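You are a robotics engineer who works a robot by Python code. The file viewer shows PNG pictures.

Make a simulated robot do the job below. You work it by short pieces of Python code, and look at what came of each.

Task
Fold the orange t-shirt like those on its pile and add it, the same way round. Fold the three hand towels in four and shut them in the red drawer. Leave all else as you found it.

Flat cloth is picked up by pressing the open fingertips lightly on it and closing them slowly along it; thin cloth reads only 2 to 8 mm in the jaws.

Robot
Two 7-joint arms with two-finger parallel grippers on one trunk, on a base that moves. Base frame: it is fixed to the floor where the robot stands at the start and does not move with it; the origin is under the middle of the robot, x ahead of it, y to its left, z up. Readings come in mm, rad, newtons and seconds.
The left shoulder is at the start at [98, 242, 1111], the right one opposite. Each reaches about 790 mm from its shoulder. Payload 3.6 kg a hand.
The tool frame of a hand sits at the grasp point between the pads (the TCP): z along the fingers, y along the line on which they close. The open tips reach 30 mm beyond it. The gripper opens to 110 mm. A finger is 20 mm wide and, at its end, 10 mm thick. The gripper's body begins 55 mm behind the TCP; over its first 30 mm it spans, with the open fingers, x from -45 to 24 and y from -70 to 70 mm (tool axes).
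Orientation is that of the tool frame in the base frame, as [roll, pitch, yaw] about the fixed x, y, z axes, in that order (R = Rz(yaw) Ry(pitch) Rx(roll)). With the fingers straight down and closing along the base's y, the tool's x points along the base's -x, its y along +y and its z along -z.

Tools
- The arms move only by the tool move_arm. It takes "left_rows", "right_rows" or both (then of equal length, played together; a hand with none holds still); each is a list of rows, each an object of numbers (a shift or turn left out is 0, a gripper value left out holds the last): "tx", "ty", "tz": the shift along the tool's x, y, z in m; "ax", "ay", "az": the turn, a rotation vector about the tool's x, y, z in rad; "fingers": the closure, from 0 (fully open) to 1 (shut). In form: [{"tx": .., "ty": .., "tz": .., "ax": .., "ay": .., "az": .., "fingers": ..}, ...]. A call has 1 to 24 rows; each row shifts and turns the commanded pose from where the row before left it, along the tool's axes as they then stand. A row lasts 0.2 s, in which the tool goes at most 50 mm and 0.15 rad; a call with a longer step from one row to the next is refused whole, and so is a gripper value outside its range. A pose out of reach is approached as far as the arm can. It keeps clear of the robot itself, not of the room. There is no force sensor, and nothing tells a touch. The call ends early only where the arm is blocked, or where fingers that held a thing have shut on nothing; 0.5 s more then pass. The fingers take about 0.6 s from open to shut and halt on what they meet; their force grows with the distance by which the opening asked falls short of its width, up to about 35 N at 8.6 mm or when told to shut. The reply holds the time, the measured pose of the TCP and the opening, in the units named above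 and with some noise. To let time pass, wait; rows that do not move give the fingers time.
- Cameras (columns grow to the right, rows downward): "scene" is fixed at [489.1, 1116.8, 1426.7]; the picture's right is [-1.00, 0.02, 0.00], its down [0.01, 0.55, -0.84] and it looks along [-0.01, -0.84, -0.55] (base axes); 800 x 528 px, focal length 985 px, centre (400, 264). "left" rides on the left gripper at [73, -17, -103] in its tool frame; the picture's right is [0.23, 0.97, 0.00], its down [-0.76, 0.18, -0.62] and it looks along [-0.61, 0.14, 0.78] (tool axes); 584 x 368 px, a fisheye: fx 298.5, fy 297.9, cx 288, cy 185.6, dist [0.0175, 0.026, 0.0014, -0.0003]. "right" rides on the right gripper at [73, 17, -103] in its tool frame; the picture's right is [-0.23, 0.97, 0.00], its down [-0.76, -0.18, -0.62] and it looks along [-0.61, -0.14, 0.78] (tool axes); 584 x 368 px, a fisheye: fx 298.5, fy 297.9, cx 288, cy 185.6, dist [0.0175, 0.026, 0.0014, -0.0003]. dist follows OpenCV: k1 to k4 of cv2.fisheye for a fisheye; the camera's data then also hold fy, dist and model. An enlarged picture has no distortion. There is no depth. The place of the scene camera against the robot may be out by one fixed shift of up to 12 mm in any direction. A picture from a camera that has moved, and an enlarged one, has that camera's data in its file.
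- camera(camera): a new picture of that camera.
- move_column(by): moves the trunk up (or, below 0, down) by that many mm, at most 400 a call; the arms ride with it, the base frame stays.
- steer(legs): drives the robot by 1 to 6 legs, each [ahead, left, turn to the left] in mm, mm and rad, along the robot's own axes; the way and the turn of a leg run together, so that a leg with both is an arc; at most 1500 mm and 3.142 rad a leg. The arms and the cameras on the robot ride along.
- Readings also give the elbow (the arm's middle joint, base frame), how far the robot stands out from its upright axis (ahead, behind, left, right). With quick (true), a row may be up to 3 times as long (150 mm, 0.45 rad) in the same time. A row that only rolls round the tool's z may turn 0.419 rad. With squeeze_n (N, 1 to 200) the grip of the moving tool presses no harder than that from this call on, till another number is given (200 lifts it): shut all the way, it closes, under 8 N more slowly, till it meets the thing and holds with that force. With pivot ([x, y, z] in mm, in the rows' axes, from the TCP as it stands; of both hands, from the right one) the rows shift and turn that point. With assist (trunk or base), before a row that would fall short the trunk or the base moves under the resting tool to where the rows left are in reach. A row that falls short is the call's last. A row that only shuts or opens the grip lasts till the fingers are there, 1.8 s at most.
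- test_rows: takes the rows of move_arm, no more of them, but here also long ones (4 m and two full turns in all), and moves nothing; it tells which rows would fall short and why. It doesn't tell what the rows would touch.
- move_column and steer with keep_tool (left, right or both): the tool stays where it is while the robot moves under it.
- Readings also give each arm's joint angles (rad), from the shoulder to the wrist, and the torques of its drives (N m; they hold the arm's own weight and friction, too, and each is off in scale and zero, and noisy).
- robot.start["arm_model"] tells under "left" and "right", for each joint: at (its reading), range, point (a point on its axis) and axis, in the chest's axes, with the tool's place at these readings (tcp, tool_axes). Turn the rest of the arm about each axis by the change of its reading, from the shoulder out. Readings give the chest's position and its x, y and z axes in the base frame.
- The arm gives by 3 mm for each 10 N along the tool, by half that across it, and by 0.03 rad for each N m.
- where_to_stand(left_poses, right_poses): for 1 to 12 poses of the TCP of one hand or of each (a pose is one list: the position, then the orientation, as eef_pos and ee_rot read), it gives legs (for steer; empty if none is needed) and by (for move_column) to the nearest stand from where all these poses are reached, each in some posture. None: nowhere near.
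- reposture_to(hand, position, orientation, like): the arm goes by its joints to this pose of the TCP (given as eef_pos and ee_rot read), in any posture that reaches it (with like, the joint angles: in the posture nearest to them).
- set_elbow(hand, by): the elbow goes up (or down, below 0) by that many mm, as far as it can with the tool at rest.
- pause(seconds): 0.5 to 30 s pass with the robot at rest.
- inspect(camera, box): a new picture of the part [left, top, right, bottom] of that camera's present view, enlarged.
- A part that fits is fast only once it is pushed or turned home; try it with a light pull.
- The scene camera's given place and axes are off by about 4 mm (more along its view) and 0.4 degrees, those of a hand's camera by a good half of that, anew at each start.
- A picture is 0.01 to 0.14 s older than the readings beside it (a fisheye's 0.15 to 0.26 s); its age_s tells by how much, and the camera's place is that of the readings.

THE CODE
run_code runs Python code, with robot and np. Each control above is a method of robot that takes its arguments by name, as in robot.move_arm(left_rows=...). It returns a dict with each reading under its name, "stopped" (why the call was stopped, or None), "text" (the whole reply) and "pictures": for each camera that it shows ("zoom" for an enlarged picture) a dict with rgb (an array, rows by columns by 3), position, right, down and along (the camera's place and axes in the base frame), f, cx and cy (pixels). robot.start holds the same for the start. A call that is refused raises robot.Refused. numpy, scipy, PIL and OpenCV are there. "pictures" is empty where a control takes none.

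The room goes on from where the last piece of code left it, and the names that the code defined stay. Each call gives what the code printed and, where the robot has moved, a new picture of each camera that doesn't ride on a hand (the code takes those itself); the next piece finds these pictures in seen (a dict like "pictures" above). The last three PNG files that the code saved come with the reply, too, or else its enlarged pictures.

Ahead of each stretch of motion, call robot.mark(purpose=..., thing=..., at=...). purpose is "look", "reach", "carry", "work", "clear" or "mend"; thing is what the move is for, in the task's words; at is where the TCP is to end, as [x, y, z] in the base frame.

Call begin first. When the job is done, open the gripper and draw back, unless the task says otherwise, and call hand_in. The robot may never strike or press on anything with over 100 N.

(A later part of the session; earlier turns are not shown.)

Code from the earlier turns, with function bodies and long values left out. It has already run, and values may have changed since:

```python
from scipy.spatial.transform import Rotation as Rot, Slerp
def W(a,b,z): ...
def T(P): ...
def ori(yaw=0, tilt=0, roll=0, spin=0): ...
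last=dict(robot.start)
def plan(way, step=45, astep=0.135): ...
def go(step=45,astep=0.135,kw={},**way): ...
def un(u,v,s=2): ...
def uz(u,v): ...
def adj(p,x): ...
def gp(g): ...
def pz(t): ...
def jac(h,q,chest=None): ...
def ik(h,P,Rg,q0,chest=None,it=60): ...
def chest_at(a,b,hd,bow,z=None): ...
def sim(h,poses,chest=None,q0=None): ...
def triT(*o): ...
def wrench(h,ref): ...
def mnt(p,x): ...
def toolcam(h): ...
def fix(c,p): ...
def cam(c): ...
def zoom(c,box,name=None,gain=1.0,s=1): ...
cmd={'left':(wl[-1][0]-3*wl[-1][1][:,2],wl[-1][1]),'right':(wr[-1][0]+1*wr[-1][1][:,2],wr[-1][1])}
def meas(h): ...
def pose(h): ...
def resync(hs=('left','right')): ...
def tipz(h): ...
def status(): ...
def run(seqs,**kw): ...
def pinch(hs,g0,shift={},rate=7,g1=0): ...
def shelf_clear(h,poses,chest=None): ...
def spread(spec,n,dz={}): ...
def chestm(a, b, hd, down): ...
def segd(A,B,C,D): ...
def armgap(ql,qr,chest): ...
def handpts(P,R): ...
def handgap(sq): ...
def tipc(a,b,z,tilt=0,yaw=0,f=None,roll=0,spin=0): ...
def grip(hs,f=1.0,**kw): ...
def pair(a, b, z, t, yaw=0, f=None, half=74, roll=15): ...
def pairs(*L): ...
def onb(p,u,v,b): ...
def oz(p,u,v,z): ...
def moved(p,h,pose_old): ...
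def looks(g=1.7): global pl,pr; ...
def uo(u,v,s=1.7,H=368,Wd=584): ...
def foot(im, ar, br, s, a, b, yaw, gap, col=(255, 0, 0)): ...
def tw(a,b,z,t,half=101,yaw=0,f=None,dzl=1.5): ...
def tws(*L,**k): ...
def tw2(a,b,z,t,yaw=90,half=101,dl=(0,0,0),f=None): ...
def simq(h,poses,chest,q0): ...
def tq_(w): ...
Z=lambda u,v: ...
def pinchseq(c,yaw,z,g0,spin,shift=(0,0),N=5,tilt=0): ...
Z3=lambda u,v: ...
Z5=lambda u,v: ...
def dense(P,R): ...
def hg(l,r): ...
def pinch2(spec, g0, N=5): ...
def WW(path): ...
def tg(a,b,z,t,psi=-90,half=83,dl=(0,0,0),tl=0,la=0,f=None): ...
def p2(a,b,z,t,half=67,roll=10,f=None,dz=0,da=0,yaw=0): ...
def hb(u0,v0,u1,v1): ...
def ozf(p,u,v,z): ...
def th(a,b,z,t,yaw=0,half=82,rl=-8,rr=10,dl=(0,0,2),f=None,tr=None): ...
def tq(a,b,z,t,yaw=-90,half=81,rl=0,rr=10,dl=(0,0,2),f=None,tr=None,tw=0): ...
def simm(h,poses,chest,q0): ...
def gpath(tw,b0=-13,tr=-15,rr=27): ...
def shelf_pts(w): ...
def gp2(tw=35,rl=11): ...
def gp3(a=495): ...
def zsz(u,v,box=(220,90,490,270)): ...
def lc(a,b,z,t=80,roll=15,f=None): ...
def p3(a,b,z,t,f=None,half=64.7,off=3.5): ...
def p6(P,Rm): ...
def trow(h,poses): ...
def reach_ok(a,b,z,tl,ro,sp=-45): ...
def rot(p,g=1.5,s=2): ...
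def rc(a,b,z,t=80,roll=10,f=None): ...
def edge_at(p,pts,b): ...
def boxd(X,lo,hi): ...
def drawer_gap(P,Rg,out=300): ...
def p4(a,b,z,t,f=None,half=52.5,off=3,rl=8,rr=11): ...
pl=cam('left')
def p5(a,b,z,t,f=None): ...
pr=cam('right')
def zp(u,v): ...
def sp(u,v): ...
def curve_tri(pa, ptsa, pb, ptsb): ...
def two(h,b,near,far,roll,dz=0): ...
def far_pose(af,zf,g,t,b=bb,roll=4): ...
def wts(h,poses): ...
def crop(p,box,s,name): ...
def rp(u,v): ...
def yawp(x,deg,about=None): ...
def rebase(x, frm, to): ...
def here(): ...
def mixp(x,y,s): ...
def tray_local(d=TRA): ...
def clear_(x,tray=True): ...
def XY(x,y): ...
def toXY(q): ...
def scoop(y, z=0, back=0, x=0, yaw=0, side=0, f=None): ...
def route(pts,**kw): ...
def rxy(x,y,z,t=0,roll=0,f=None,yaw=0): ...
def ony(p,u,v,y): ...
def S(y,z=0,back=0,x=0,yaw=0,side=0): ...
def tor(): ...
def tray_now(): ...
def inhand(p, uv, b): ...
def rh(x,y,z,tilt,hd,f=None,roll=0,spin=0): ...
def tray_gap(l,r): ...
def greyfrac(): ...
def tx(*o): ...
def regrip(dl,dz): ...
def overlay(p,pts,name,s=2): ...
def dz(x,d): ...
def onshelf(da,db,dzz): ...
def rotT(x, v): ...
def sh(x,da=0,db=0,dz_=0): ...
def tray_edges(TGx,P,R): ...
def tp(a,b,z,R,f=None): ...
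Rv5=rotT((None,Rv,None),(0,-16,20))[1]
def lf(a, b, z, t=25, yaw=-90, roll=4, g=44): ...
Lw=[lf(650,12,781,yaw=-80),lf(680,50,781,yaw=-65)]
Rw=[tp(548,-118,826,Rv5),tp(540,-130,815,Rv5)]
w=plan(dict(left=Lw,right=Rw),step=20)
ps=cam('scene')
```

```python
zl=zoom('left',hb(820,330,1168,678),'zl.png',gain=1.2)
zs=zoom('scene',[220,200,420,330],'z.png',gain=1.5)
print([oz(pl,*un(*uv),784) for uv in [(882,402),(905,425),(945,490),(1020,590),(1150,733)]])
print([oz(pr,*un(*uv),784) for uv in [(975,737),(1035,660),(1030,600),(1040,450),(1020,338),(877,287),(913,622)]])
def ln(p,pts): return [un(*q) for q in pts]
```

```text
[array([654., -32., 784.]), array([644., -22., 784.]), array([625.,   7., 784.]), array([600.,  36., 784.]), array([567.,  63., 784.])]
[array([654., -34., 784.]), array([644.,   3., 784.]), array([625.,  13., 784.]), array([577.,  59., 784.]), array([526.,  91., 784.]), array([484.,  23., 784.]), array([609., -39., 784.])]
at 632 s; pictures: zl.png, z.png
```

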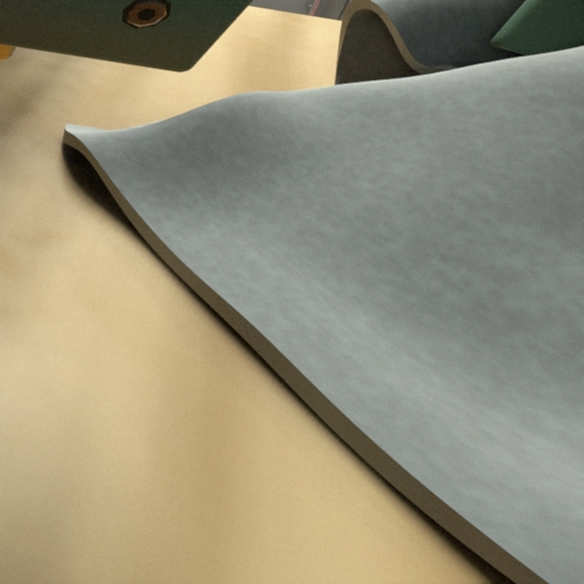

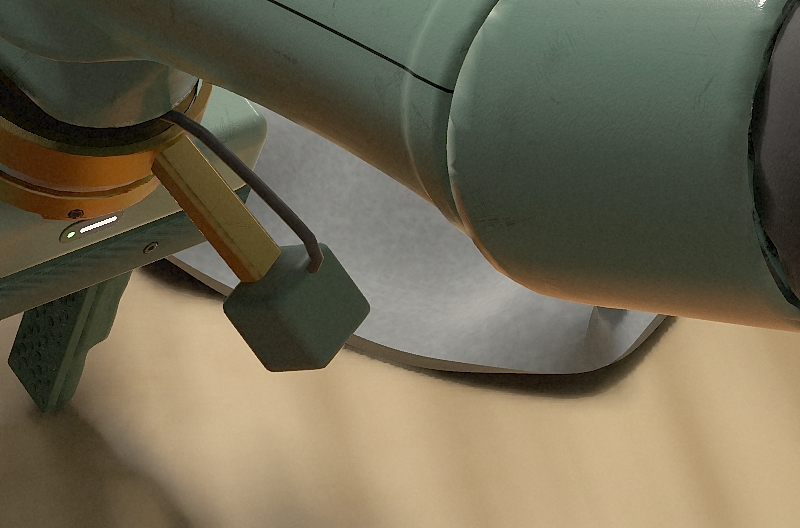

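```python
robot.mark(purpose='clear',thing='grey hand towel',at=[float(v) for v in W(500,-110,960)])
grip(['right'],gp(58))
Rw=[tp(540,-130,860,Rv5,gp(58)),tp(535,-125,905,Rv5,gp(50))]
Lw=[tipc(700,50,815,24,yaw=-78,roll=2,f=gp(44)),tipc(680,30,845,22,yaw=-95,f=gp(44))]
go(left=Lw,right=Rw); status(); looks(); ps=cam('scene')
```

```text
left tip [679.5  31.3 840.1] lag [-0.5  1.5 -1.1] z [-0.03 -0.38 -0.93] gap 43.7 elb [ 531.  356. 1083.] wr [ 686.  114. 1048.] q [ 1.5   0.25 -1.47  0.96 -1.95  1.35  2.14]
right tip [ 534.9 -124.2  903.5] lag [-0.1  0.7 -0.3] z [ 0.13  0.07 -0.99] gap 49.7 elb [ 246. -241. 1043.] wr [ 505. -140. 1122.] q [ 1.29  0.5  -0.98  1.55  1.9  -2.16 -1.84]
base [ 66. 237.] -0.388 chest [ 124.  208. 1158.] bow 10.1 trunk [-271.0, 492.0] t 634.4 stopped None
at 634 s; pictures: scene, l.png, r.png
```

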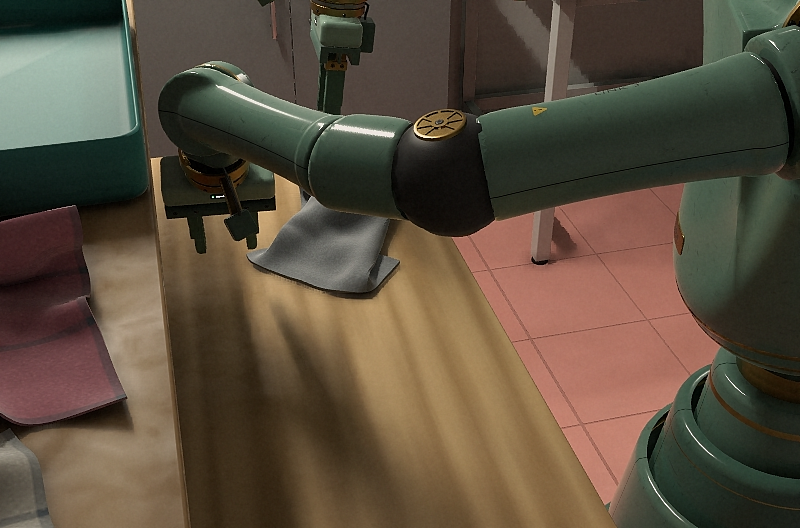

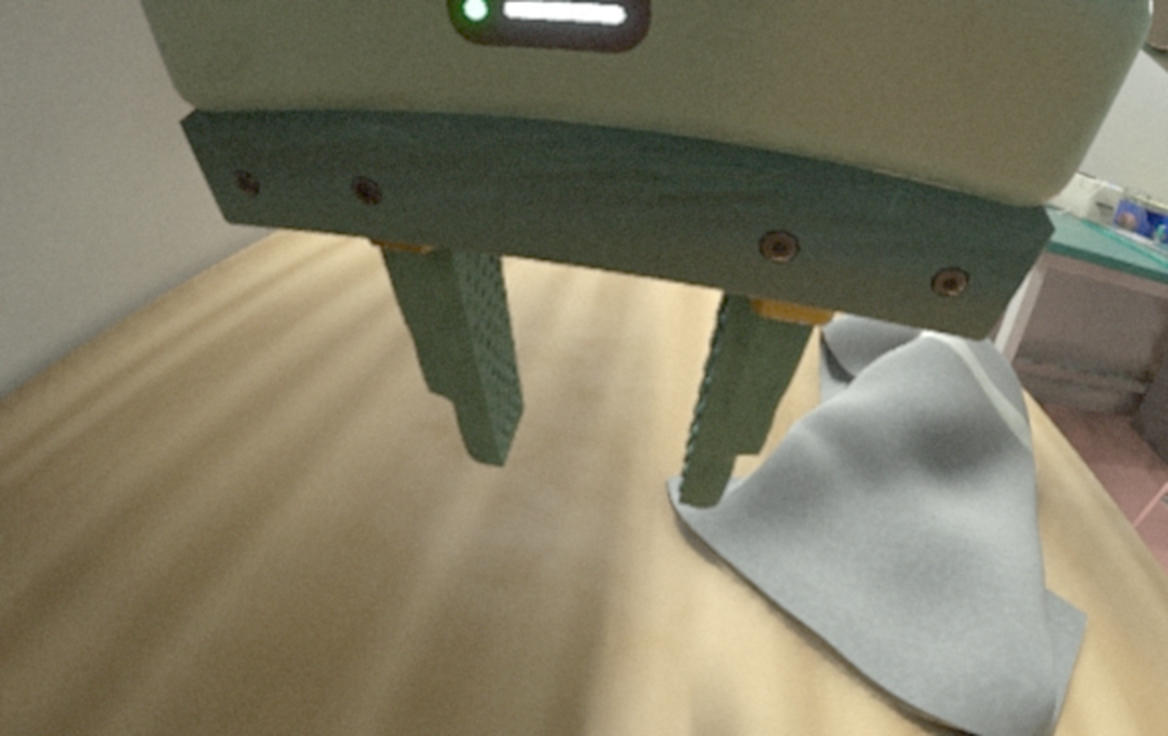

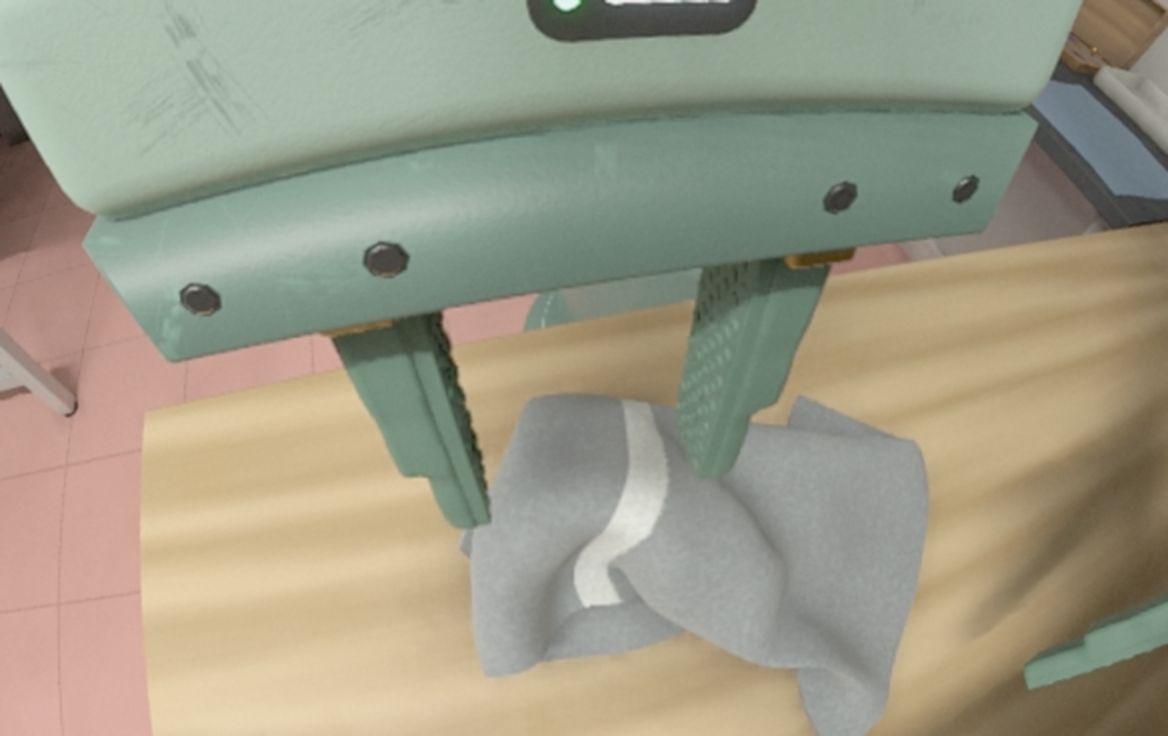

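```python
robot.mark(purpose='reach',thing='grey hand towel',at=[float(v) for v in W(640,0,812)])
route([(55,205,-40)],keep_tool='both'); status(); looks(); ps=cam('scene')
zl=zoom('left',hb(620,400,920,700),'zl.png',gain=1.2)
```

```text
left tip [677.8  27.9 840.1] lag [0. 0. 0.] z [-0.03 -0.38 -0.93] gap 43.7 elb [ 576.  377. 1088.] wr [ 685.  111. 1048.] q [ 1.4   0.92 -1.4   1.5  -1.97  1.29  2.35]
right tip [ 532.9 -126.4  903.6] lag [0. 0. 0.] z [ 0.13  0.06 -0.99] gap 49.7 elb [ 223. -183. 1066.] wr [ 503. -140. 1123.] q [ 1.41 -0.11 -1.04  1.01  1.7  -2.07 -2.1 ]
base [ 57. 199.] -0.711 chest [ 103.  159. 1158.] bow 10.1 trunk [-271.0, 492.0] t 637.6 stopped None
at 638 s; pictures: scene, l.png, r.png, zl.png
```

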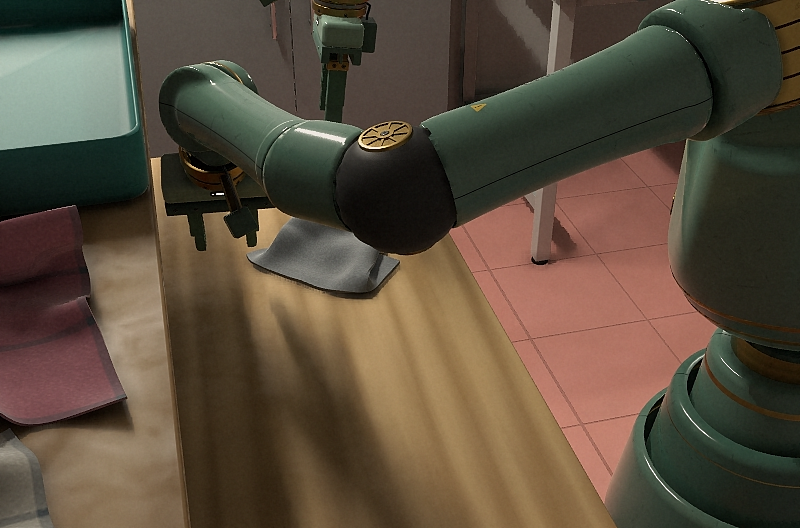

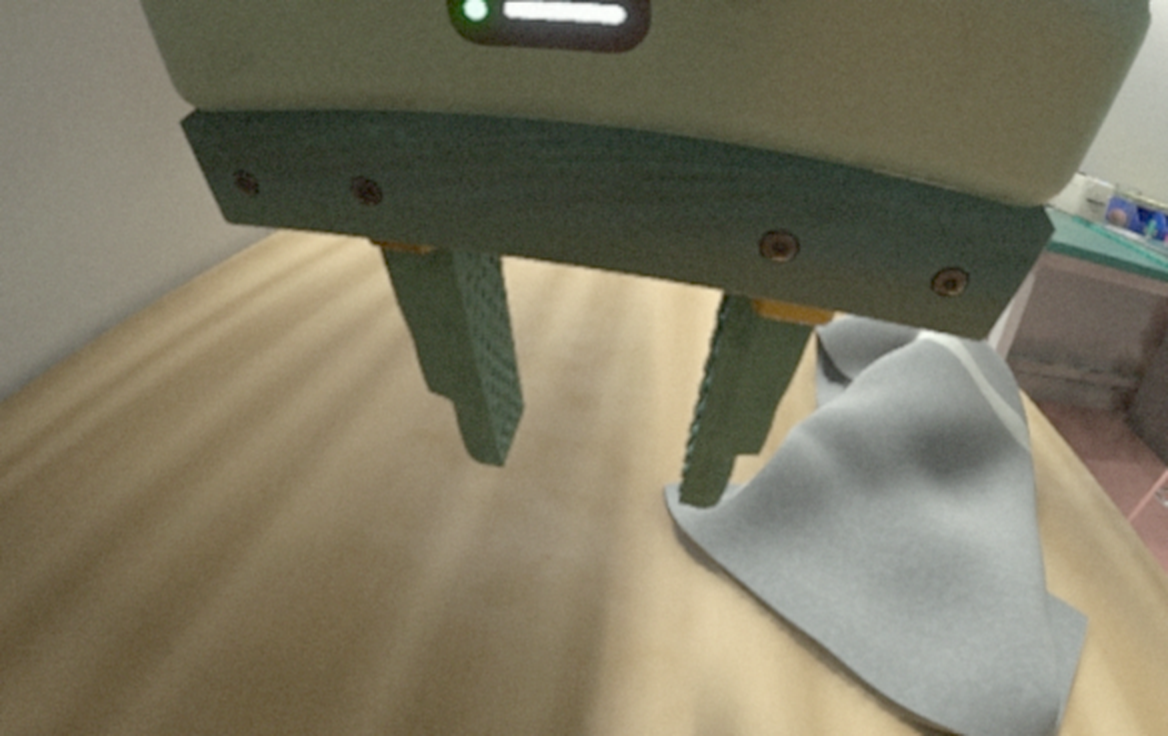

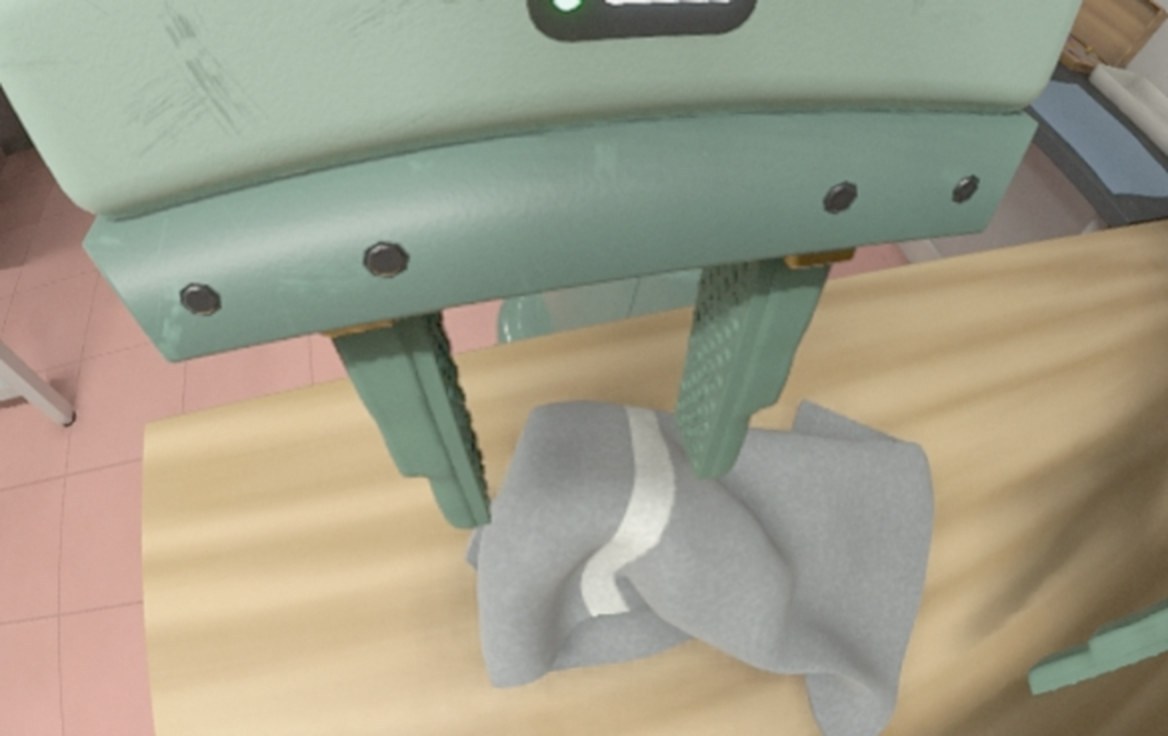

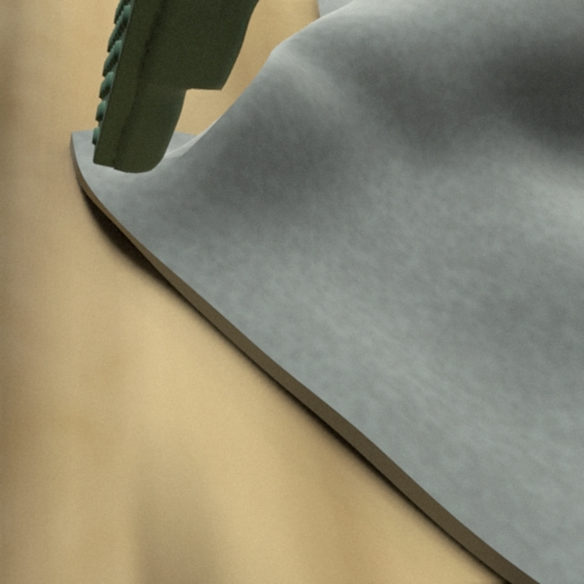

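```python
print([oz(pl,*un(*uv),782) for uv in [(666,487),(725,487),(760,603),(850,668),(930,722),(1087,617)]],oz(pl,*un(685,535),788))
print('C2',triT((pl,*un(666,487)),(ps,252,251)))
def pinch_at(C,e,n,along=27+3,inside=9,t=25):
    # corner C, unit e along the short edge, n into the cloth: tip centre so that the heel is `inside` from the edge
    C=np.array(C,float);e=np.array(e,float)/np.linalg.norm(e);n=np.array(n,float)/np.linalg.norm(n)
    c=C+e*along+n*(inside+10*np.cos(np.radians(t))); return c,np.degrees(np.arctan2(n[1],n[0]))
c,yw=pinch_at((655,-35),(-0.57,0.82),(-0.82,-0.57),along=33); print(c,yw)
Lw=[tipc(c[0]+12,c[1]+9,822,25,yaw=yw,f=gp(44))]
Rw=[tipc(470,-70,905,8,yaw=-100,roll=8,spin=180,f=gp(44))]
sim('left',Lw+[tipc(*c,786,25,yaw=yw)]); sim('right',Rw)
w=plan(dict(left=Lw,right=Rw)); print(len(w['left']),tq_(w),[hg(l,r) for l,r in zip(w['left'],w['right'])],hg(tipc(*c,786,25,yaw=yw),Rw[0]))
```

```text
[array([653., -34., 782.]), array([629., -38., 782.]), array([620.,  22., 782.]), array([591.,  47., 782.]), array([567.,  67., 782.]), array([478.,  25., 782.])] [647.  -2. 788.]
C2 (array([653.6, -18.7, 795.3]), [1.5, 1.5])
[621.3327947  -18.21327699] -145.1959882472868
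left [644.  -2. 849.] err 0 worst 0 q [ 1.46  0.66 -1.51  1.13 -1.74  1.55  1.23] elb [ 576.  294. 1082.] wr [ 710.   44. 1021.] d 539.0
left [632. -11. 813.] err 0 worst 0 q [ 1.4   0.61 -1.51  1.09 -1.74  1.47  1.25] elb [ 570.  283. 1063.] wr [698.  35. 985.] d 544.0
right [467. -65. 934.] err 0 worst 0 q [ 1.5  -0.02 -1.38  1.46  1.86 -2.18  0.06] elb [ 215. -206. 1083.] wr [ 445.  -35. 1121.] d 486.0
13 every row is in reach [120, 120, 121, 119, 117, 113, 108, 105, 103, 103, 104, 106, 107] 110
at 638 s; pictures: scene
```

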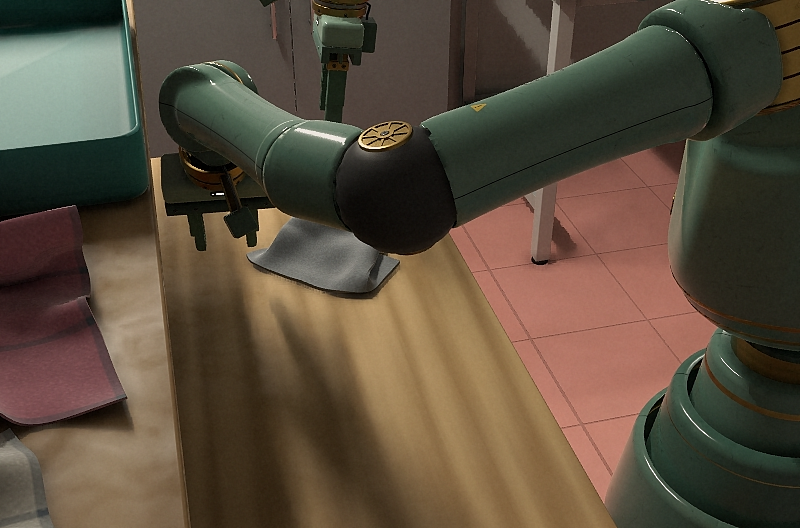

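```python
c=np.array([622,-9]); yw=-143
Lw=[tipc(c[0]+10,c[1]+8,815,25,yaw=yw,f=gp(44))]
w=plan(dict(left=Lw,right=Rw)); assert 'every row' in tq_(w)
run(w); status(); looks()
def heels(x,g=44,side=1):
    P,R=x[:2]; return [P+30*R[:,2]+side*10*R[:,0]+s*(g/2+k)*R[:,1] for s in (-1,1) for k in (0,10)]
overlay(pl,heels(tipc(*c,785,25,yaw=yw)),'l.png')
```

```text
left tip [632.   -1.5 811.3] lag [ 0.2 -0.5  0.5] z [-0.34 -0.25 -0.9 ] gap 43.7 elb [ 576.  306. 1077.] wr [ 706.   54. 1016.] q [ 1.44  0.69 -1.49  1.17 -1.75  1.52  1.28]
right tip [470.  -70.3 903.9] lag [ 0.  -0.2  0.3] z [ 0.11 -0.16 -0.98] gap 43.7 elb [ 215. -208. 1089.] wr [ 445.  -34. 1122.] q [ 1.52 -0.02 -1.41  1.46  1.87 -2.16  0.06]
base [ 57. 199.] -0.711 chest [ 103.  159. 1158.] bow 10.1 trunk [-271.0, 492.0] t 640.8 stopped None
at 641 s; pictures: scene, r.png, l.png
```

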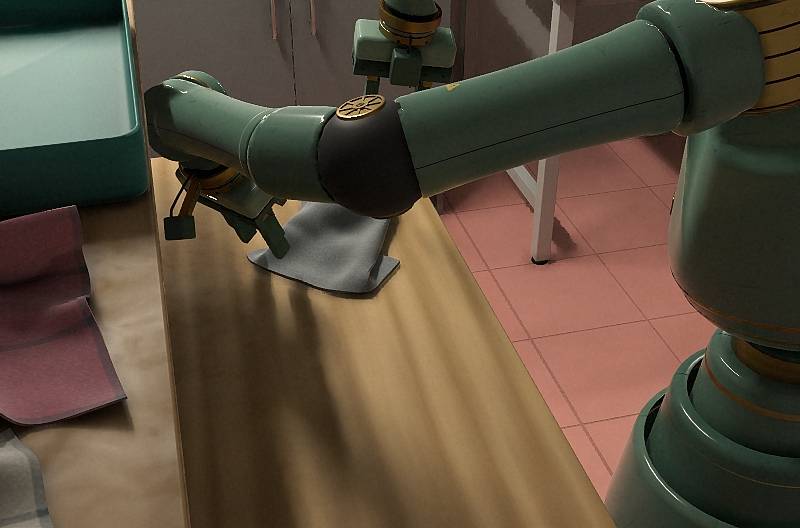

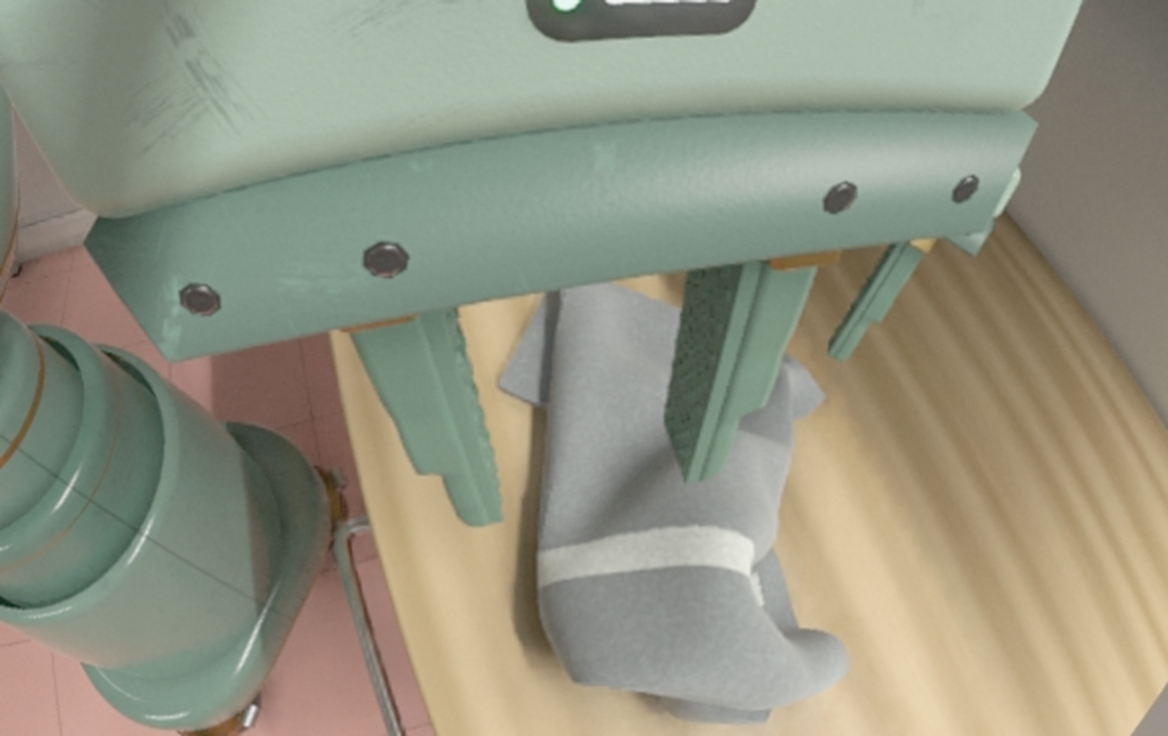

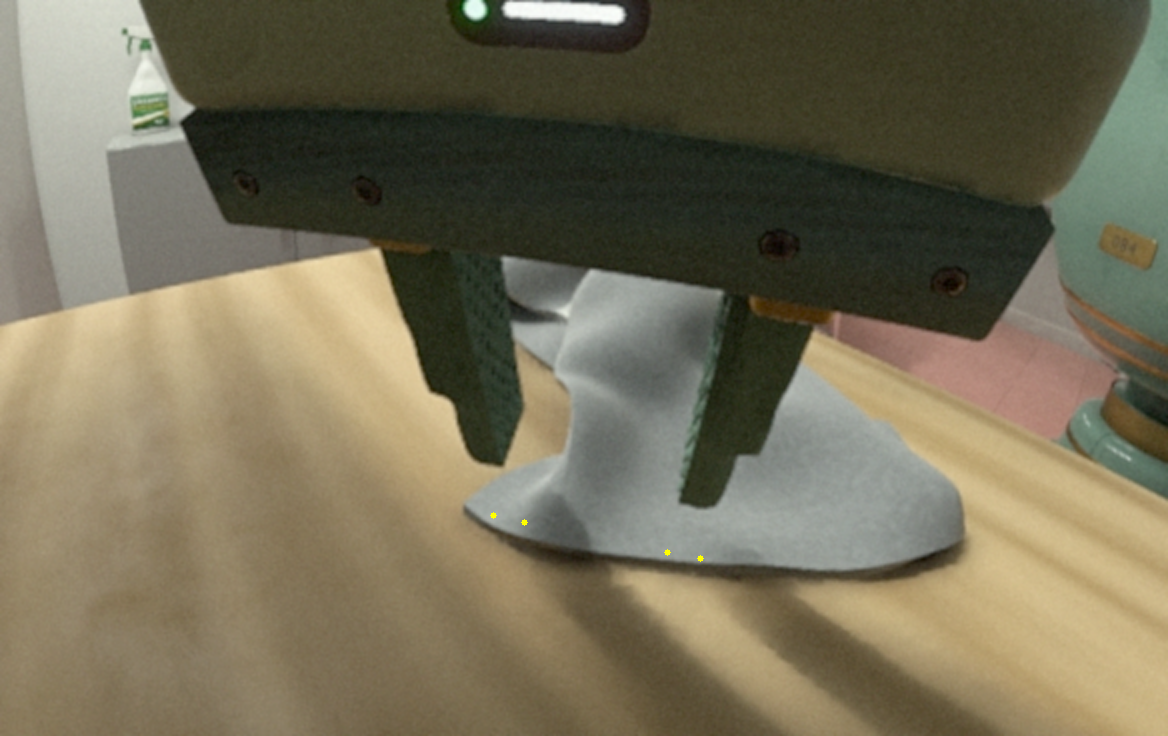

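```python
E=[oz(pl,*un(*uv),781) for uv in [(465,508),(520,537),(600,552),(700,562),(800,568),(510,472)]]; print(E,[T(h).round() for h in heels(tipc(*c,785,25,yaw=yw))])
n=np.array([np.cos(np.radians(yw)),np.sin(np.radians(yw))]); e=np.array([n[1],-n[0]])
print(e,[(round((q[:2]-c)@e),round((q[:2]-c)@n)) for q in E])
```

```text
[array([654., -36., 781.]), array([647., -16., 781.]), array([632.,   2., 781.]), array([611.,  23., 781.]), array([589.,  45., 781.]), array([632., -44., 781.])] [array([616.,  14., 781.]), array([610.,  22., 781.]), array([642., -21., 781.]), array([648., -29., 781.])]
[-0.60181502  0.79863551] [(-41, -9), (-21, -16), (3, -15), (32, -10), (63, -6), (-34, 13)]
at 641 s; pictures: none, as the robot has not moved
```

```python
c2=c+5*n-4*e
robot.mark(purpose='work',thing='grey hand towel',at=[float(v) for v in tipc(*c2,784.5,25,yaw=yw)[0]])
go(step=16,left=[tipc(*(c2-2*n),797,25,yaw=yw),tipc(*c2,784.5,25,yaw=yw)]); status()
lag=T(meas('left')[0]-cmd['left'][0])[2]; zc=784.5-max(0,2.0-lag); print(zc)
pinch2({'left':(c2[0],c2[1],zc,dict(tilt=25,yaw=yw),(0,0))},44); status(); looks()
```

```text
left tip [620.4 -15.  783.3] lag [0.1 0.2 3. ] z [-0.34 -0.26 -0.9 ] gap 43.7 elb [ 570.  291. 1062.] wr [695.  41. 987.] q [ 1.38  0.64 -1.48  1.13 -1.75  1.46  1.3 ]
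right tip [469.8 -69.9 904.2] lag [-0.2  0.1  0.6] z [ 0.11 -0.16 -0.98] gap 43.7 elb [ 215. -208. 1089.] wr [ 445.  -34. 1122.] q [ 1.52 -0.02 -1.41  1.46  1.87 -2.15  0.05]
base [ 57. 200.] -0.711 chest [ 102.  159. 1158.] bow 10.0 trunk [-271.0, 492.0] t 641.9 stopped None
784.5
left tip [620.3 -15.1 783.7] lag [0.  0.2 3.4] z [-0.34 -0.26 -0.9 ] gap 4.9 elb [ 570.  292. 1062.] wr [695.  42. 987.] q [ 1.38  0.64 -1.48  1.13 -1.75  1.46  1.3 ]
right tip [469.7 -70.  904. ] lag [-0.2  0.   0.4] z [ 0.11 -0.16 -0.98] gap 43.7 elb [ 215. -208. 1089.] wr [ 445.  -34. 1121.] q [ 1.52 -0.02 -1.41  1.46  1.87 -2.15  0.05]
base [ 57. 199.] -0.711 chest [ 102.  159. 1158.] bow 10.1 trunk [-271.0, 492.0] t 644.7 stopped None
at 645 s; pictures: scene, l.png, r.png
```

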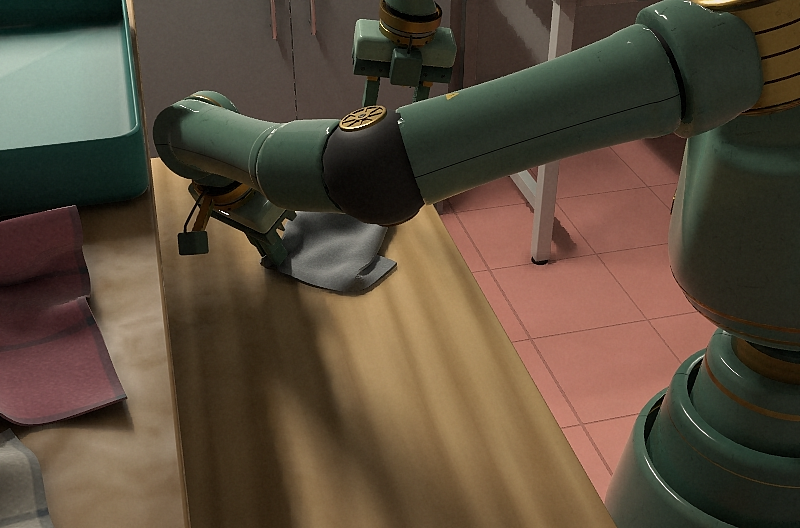

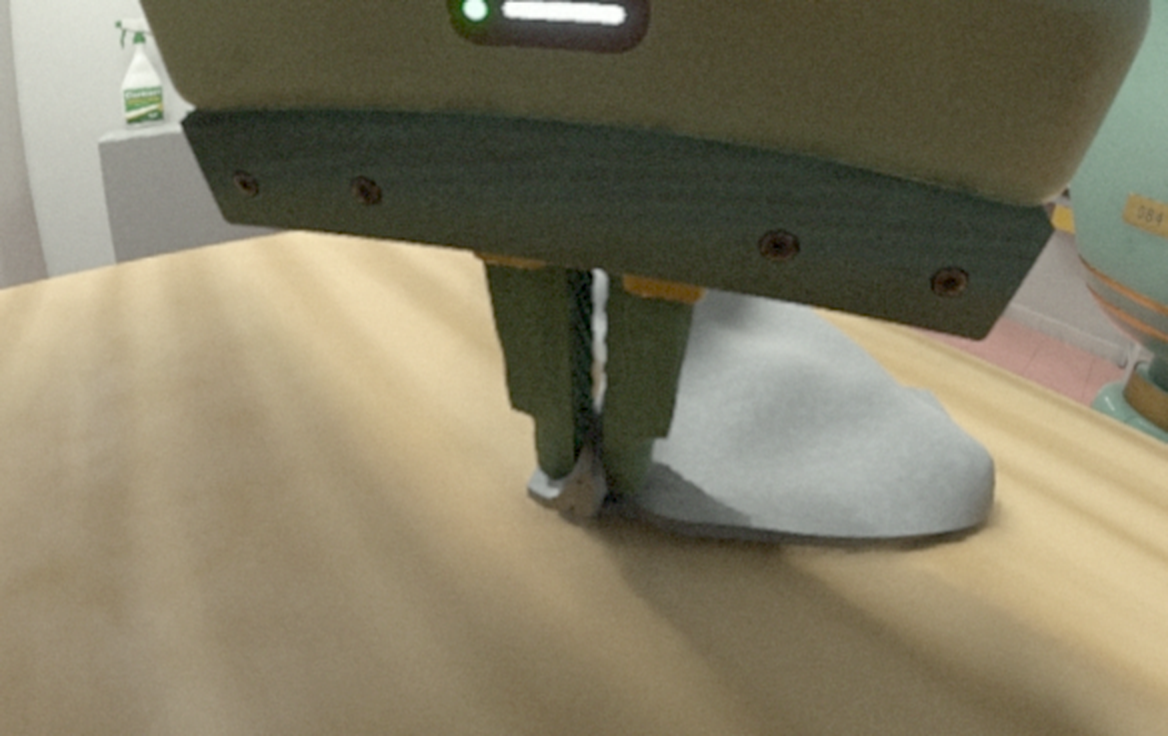

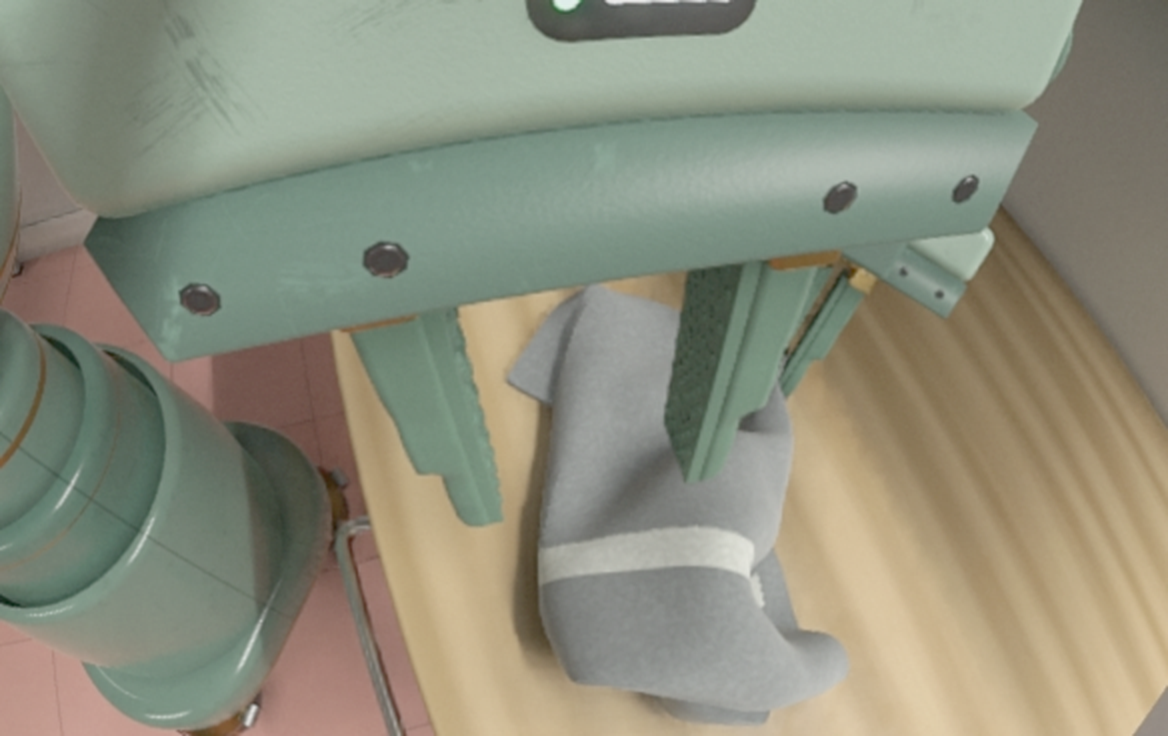

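```python
Lw=[tipc(635,-8,808,25,yaw=-130),tipc(672,28,825,22,yaw=-105),tipc(690,75,825,20,yaw=-80)]
sim('left',Lw)
w=plan(dict(left=Lw),step=25); assert 'every row' in tq_(w)
run(w); status(); looks(); ps=cam('scene')
```

```text
left [643.   2. 835.] err 0 worst 0 q [ 1.38  0.73 -1.44  1.25 -1.78  1.39  1.59] elb [ 574.  319. 1068.] wr [ 695.   63. 1007.] d 521.0
left [675.  39. 853.] err 0 worst 0 q [ 1.38  0.89 -1.41  1.43 -1.91  1.3   2.12] elb [ 575.  367. 1080.] wr [ 693.  108. 1029.] d 492.0
left [688.  85. 853.] err 0 worst 0 q [ 1.34  1.03 -1.39  1.6  -2.08  1.24  2.66] elb [ 568.  412. 1085.] wr [ 677.  149. 1032.] d 459.0
left tip [689.8  74.7 821.6] lag [-0.2 -0.2  0. ] z [ 0.06 -0.34 -0.94] gap 4.9 elb [ 567.  413. 1084.] wr [ 676.  149. 1032.] q [ 1.32  1.03 -1.37  1.61 -2.1   1.25  2.66]
right tip [470.2 -70.1 903.7] lag [ 0.3 -0.1  0.1] z [ 0.11 -0.16 -0.98] gap 43.7 elb [ 215. -208. 1089.] wr [ 445.  -34. 1121.] q [ 1.52 -0.02 -1.41  1.46  1.87 -2.15  0.05]
base [ 57. 199.] -0.711 chest [ 103.  159. 1158.] bow 10.1 trunk [-271.0, 492.0] t 647.2 stopped None
at 647 s; pictures: scene, l.png, r.png
```

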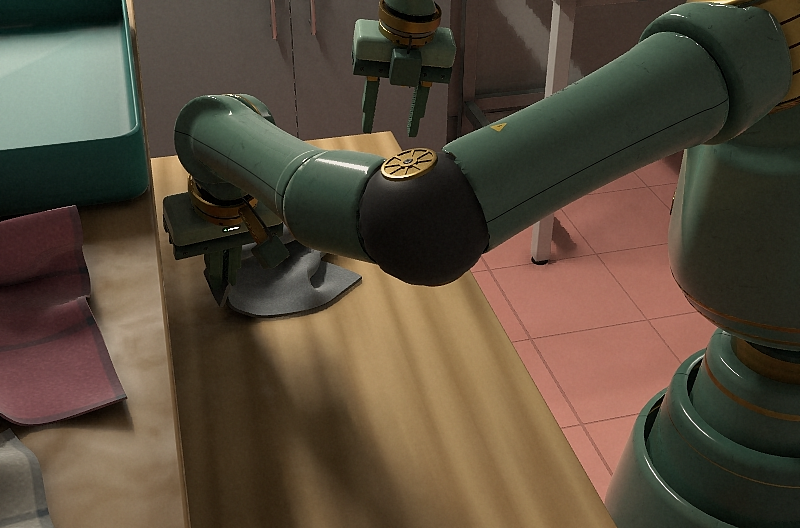

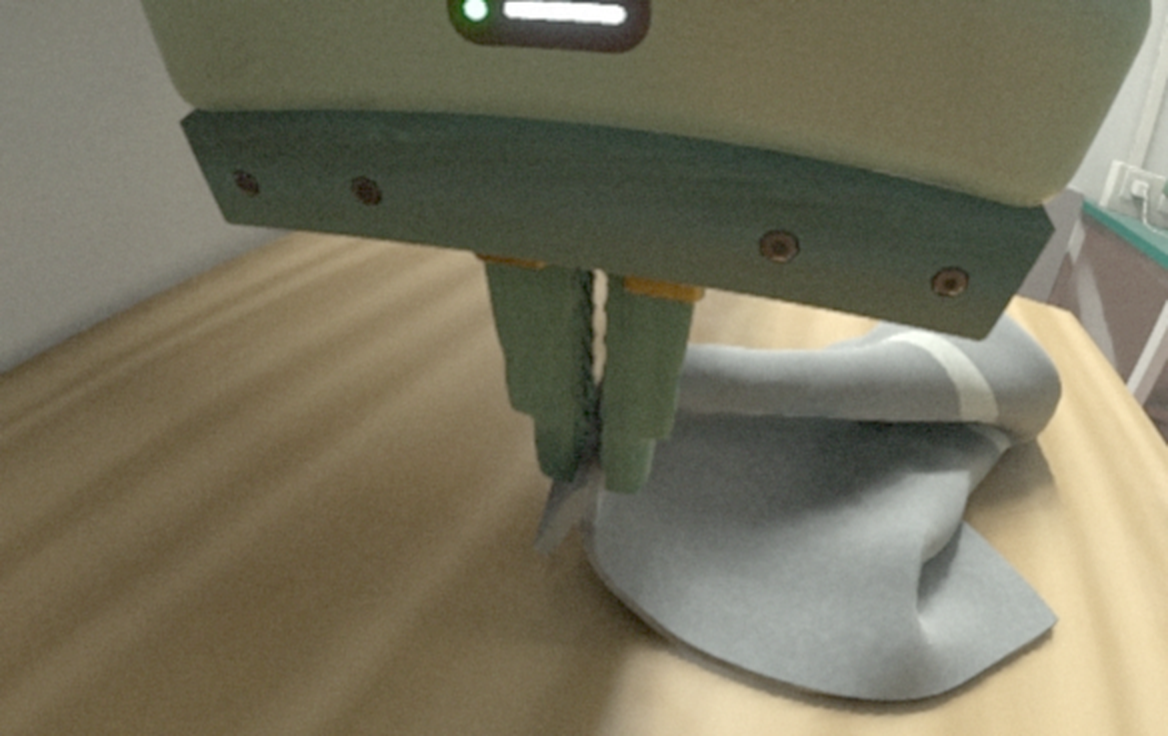

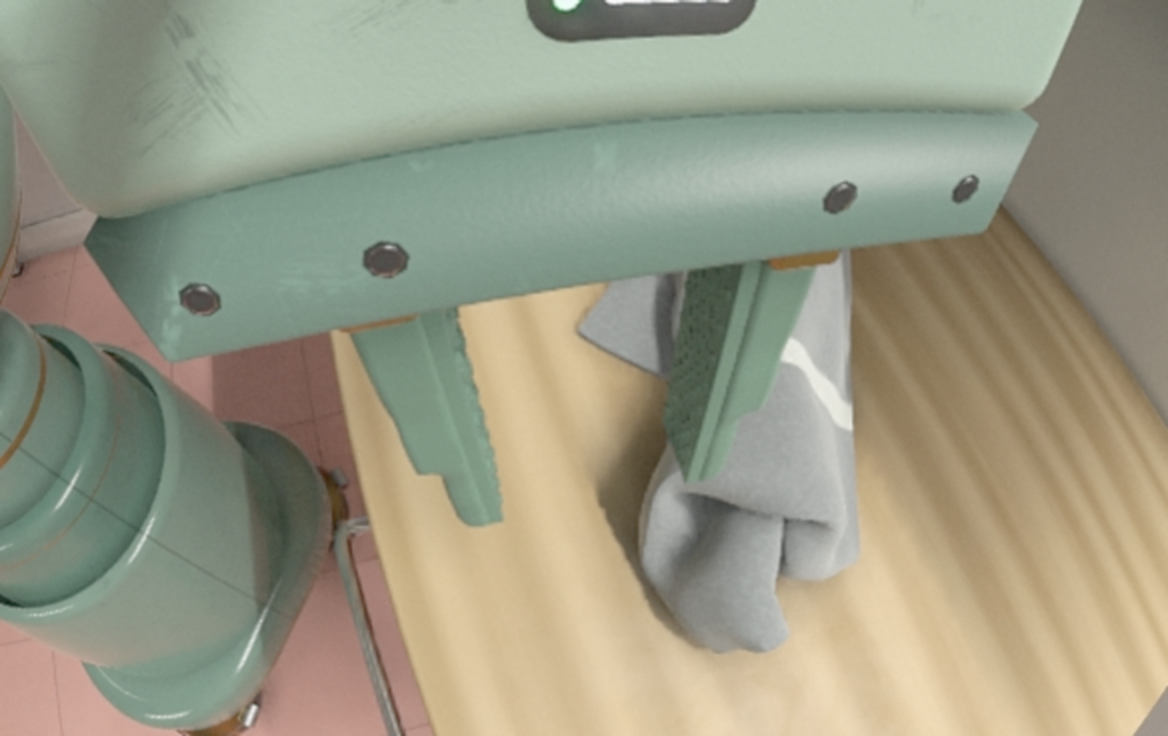

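```python
print([oz(pl,*un(*uv),780) for uv in [(1055,622),(1000,660),(940,692),(880,698),(800,682),(965,522),(920,590)]])
print([oz(pr,*un(*uv),780) for uv in [(579,331),(608,286),(665,376)]])
print(triT((pl,*un(1055,622)),(pr,*un(579,331))),oz(ps,361,278,780))
C1=triT((pl,*un(1055,622)),(pr,*un(579,331)))[0][:2]
c,yw=pinch_at(C1,(0.68,0.73),(0.73,-0.68),along=35); print(c,yw)
Rp=tipc(*c,782,25,yaw=yw,spin=180); print(hg(pose('left'),Rp))
n=np.array([np.cos(np.radians(yw)),np.sin(np.radians(yw))])
Rw=[tipc(505,20,880,18,yaw=-65,roll=4,spin=180,f=gp(44)),tipc(*(c-10*n),815,25,yaw=yw,spin=180,f=gp(44))]
sim('right',Rw+[Rp])
w=plan(dict(right=Rw)); print(len(w['right']),tq_(w),[hg(pose('left'),r) for r in w['right']])
```

```text
[array([530.,  45., 780.]), array([555.,  67., 780.]), array([577.,  84., 780.]), array([596.,  91., 780.]), array([620.,  93., 780.]), array([563.,   4., 780.]), array([584.,  46., 780.])]
[array([532.,  48., 780.]), array([561.,  73., 780.]), array([567.,   8., 780.])]
(array([531.5,  46.8, 781.7]), [0.2, 0.2]) [535.  46. 780.]
[568.57327164  60.09839508] -42.96908576314689
20
right [499.  27. 908.] err 0 worst 0 q [ 1.43 -0.31 -1.46  1.27  1.64 -2.15 -0.48] elb [ 250. -121. 1068.] wr [ 462.   75. 1089.] d 518.0
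right [552.  76. 842.] err 85 worst 85 q [ 1.22 -0.39 -1.45  1.01  1.2  -1.96 -0.96] elb [ 239.  -82. 1019.] wr [ 481.   76. 1002.] d 554.0
right [559.  69. 809.] err 89 worst 89 q [ 1.16 -0.39 -1.45  0.93  1.08 -1.85 -1.06] elb [ 232.  -76. 1003.] wr [481.  68. 968.] d 563.0
8 right hand would fall short: row 7, 8 (row 7: joint 2 at its end (1 is at the shoulder); short by 25.0 mm and 0.105 rad; no clear posture reaches the last pose from here; [107, 93, 87, 79, 66, 50, 35, 22]
at 647 s; pictures: scene
```

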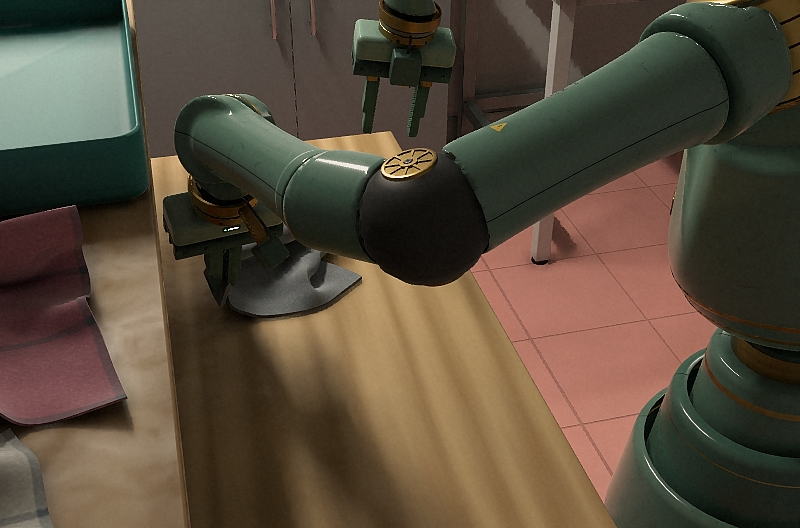

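```python
BF=(75,215,-28); ch=chestm(*BF,271)
def sp180(x): return (x[0],x[1]@Rot.from_euler('z',np.pi).as_matrix(),x[2])
def tq2(*a,**k):
    l,r=tq(*a,**k); return l,sp180(r)
ql,e1,_=ik('left',*pose('left'),last['left_joint angles'],ch); qr,e2,_=ik('right',*pose('right'),last['right_joint angles'],ch); print(e1,e2)
Ln=tipc(708,66,799,18,yaw=-82,roll=-10); print(hg(Ln,Rp))
db=150
F=[tq2(600,90,900,12,yaw=-80,half=77.5,rl=0,rr=15,tw=17),tq2(495,-13+db,1128,-6,half=77.5,rl=11,rr=32,tr=-10,tw=17)]+[(sh(l,0,db),sp180(sh(r,0,db))) for l,r in gp3(497)]+[tq2(497,-175+db,874,8,half=77.5,rl=3,rr=16,tw=14),tq2(496,-104+db,803,16,half=77.5,rl=0,rr=12,tw=19)]
sim('left',[Ln]+[f[0] for f in F],ch,ql); sim('right',Rw+[Rp]+[f[1] for f in F],ch,qr)
print([hg(*f) for f in F])
```

```text
0.00039935629940132883 0.00017950025337824802
47
left [712.  76. 827.] err 0 worst 0 q [ 1.41  0.46 -1.42  0.96 -1.91  1.42  2.18] elb [ 558.  358. 1062.] wr [ 736.  138. 1005.] d 559.0
left [675. 110. 931.] err 0 worst 0 q [ 1.62  0.68 -1.51  1.52 -2.12  1.6   2.59] elb [ 571.  421. 1126.] wr [ 668.  149. 1117.] d 476.0
left [ 567.  134. 1159.] err 0 worst 0 q [ 2.29  0.55 -1.66  1.75 -2.09  2.27  2.39] elb [ 539.  400. 1298.] wr [ 530.  114. 1345.] d 430.0
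left [ 569.  117. 1148.] err 0 worst 0 q [ 2.25  0.51 -1.66  1.71 -2.1   2.25  2.42] elb [ 542.  384. 1292.] wr [ 532.   97. 1334.] d 438.0
left [ 570.   37. 1101.] err 0 worst 0 q [ 2.1   0.29 -1.65  1.49 -2.12  2.15  2.48] elb [ 544.  309. 1261.] wr [ 540.   21. 1287.] d 482.0
left [ 571.  -42. 1051.] err 0 worst 0 q [ 1.97  0.06 -1.64  1.16 -2.15  2.04  2.47] elb [ 525.  237. 1222.] wr [ 548.  -51. 1239.] d 533.0
left [571. -87. 993.] err 0 worst 0 q [ 1.83 -0.09 -1.64  0.94 -2.17  1.91  2.46] elb [ 505.  196. 1181.] wr [ 551.  -90. 1182.] d 562.0
left [ 572. -102.  938.] err 0 worst 0 q [ 1.72 -0.15 -1.64  0.81 -2.19  1.81  2.47] elb [ 493.  180. 1145.] wr [ 555. -102. 1127.] d 574.0
left [573. -21. 906.] err 0 worst 0 q [ 1.61  0.27 -1.57  1.42 -2.26  1.65  2.73] elb [ 556.  294. 1113.] wr [ 563.    6. 1094.] d 493.0
left [574.  54. 834.] err 0 worst 0 q [ 1.38  0.56 -1.52  1.68 -2.3   1.4   2.79] elb [ 558.  393. 1057.] wr [ 573.  107. 1016.] d 444.0
right [499.  27. 908.] err 0 worst 0 q [ 1.45  0.05 -1.47  1.66  1.8  -2.27 -0.16] elb [ 305. -167. 1067.] wr [ 462.   75. 1089.] d 448.0
right [552.  76. 842.] err 0 worst 0 q [ 1.27 -0.16 -1.49  1.33  1.34 -2.05 -0.76] elb [ 310.  -94. 1019.] wr [ 493.  130. 1014.] d 509.0
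right [559.  69. 809.] err 0 worst 0 q [ 1.23 -0.17 -1.52  1.23  1.23 -1.92 -0.85] elb [ 305.  -88. 1007.] wr [501. 123. 981.] d 523.0
right [514.  78. 928.] err 0 worst 0 q [ 1.32 -0.01 -1.3   1.7   1.62 -2.2  -0.28] elb [ 301. -145. 1034.] wr [ 453.   90. 1108.] d 441.0
right [ 404.  128. 1153.] err 0 worst 0 q [ 1.76  0.08 -1.01  2.14  2.13 -2.12  0.41] elb [ 309. -184. 1176.] wr [ 315.   72. 1312.] d 341.0
right [ 406.  111. 1142.] err 0 worst 0 q [ 1.72  0.13 -1.    2.15  2.13 -2.12  0.37] elb [ 303. -197. 1162.] wr [ 321.   56. 1303.] d 336.0
right [ 407.   32. 1095.] err 0 worst 0 q [ 1.54  0.35 -0.97  2.24  2.13 -2.16  0.22] elb [ 256. -252. 1109.] wr [ 328.  -16. 1261.] d 313.0
right [ 408.  -46. 1046.] err 0 worst 0 q [ 1.34  0.55 -0.89  2.26  2.08 -2.19  0.02] elb [ 198. -287. 1063.] wr [ 334.  -83. 1217.] d 310.0
right [409. -90. 989.] err 0 worst 0 q [ 1.15  0.63 -0.86  2.23  1.94 -2.2  -0.14] elb [ 161. -291. 1023.] wr [ 341. -114. 1164.] d 317.0
right [ 409. -104.  934.] err 0 worst 0 q [ 0.99  0.62 -0.85  2.19  1.76 -2.18 -0.24] elb [ 140. -280.  987.] wr [ 346. -120. 1113.] d 326.0
right [411. -23. 903.] err 0 worst 0 q [ 1.09  0.4  -1.18  2.18  1.69 -2.38  0.03] elb [ 203. -237.  983.] wr [ 354.  -11. 1083.] d 329.0
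right [410.  52. 831.] err 0 worst 0 q [ 1.    0.16 -1.42  2.    1.48 -2.45  0.09] elb [ 230. -166.  947.] wr [ 356.   87. 1010.] d 375.0
[47, 45, 43, 43, 44, 42, 42, 40, 45]
at 647 s; pictures: none, as the robot has not moved
```

```python
robot.mark(purpose='reach',thing='grey hand towel',at=[float(v) for v in Rp[0]])
route([BF],keep_tool='both'); status()
Lw=[tipc(700,70,810,19,yaw=-82,roll=-8),tipc(708,66,799,18,yaw=-82,roll=-11)]
Rw=[tipc(505,20,880,18,yaw=-68,roll=4,spin=180,f=gp(44)),tipc(560,66,815,25,yaw=-48,spin=180,f=gp(44))]
w=plan(dict(left=Lw,right=Rw)); print(tq_(w),[hg(l,r) for l,r in zip(w['left'],w['right'])]); assert 'every row' in tq_(w)
run(w); status(); looks()
```

```text
left tip [688.4  73.7 821.4] lag [0. 0. 0.] z [ 0.06 -0.34 -0.94] gap 4.9 elb [ 558.  410. 1071.] wr [ 675.  148. 1032.] q [ 1.42  0.62 -1.44  1.39 -2.14  1.31  2.61]
right tip [468.8 -70.  903.7] lag [0. 0. 0.] z [ 0.12 -0.16 -0.98] gap 43.7 elb [ 252. -250. 1092.] wr [ 443.  -35. 1121.] q [ 1.52  0.37 -1.42  1.83  1.96 -2.18  0.27]
base [ 73. 218.] -0.479 chest [ 128.  187. 1159.] bow 10.0 trunk [-272.0, 491.0] t 650.0 stopped None
every row is in reach [111, 103, 102, 101, 94, 80, 67, 54]
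left tip [708.2  66.3 796.6] lag [0.  0.4 0.7] z [-0.14 -0.33 -0.93] gap 4.7 elb [ 554.  355. 1063.] wr [ 739.  139. 1005.] q [ 1.41  0.44 -1.42  0.92 -1.9   1.44  2.15]
right tip [560.   65.8 810.5] lag [ 0.1 -0.1 -0.3] z [ 0.28 -0.32 -0.91] gap 43.7 elb [ 313.  -87. 1027.] wr [ 498.  136. 1015.] q [ 1.3  -0.19 -1.52  1.28  1.39 -2.06 -0.66]
base [ 73. 218.] -0.479 chest [ 128.  187. 1158.] bow 10.1 trunk [-272.0, 491.0] t 652.1 stopped None
at 652 s; pictures: scene, l.png, r.png
```

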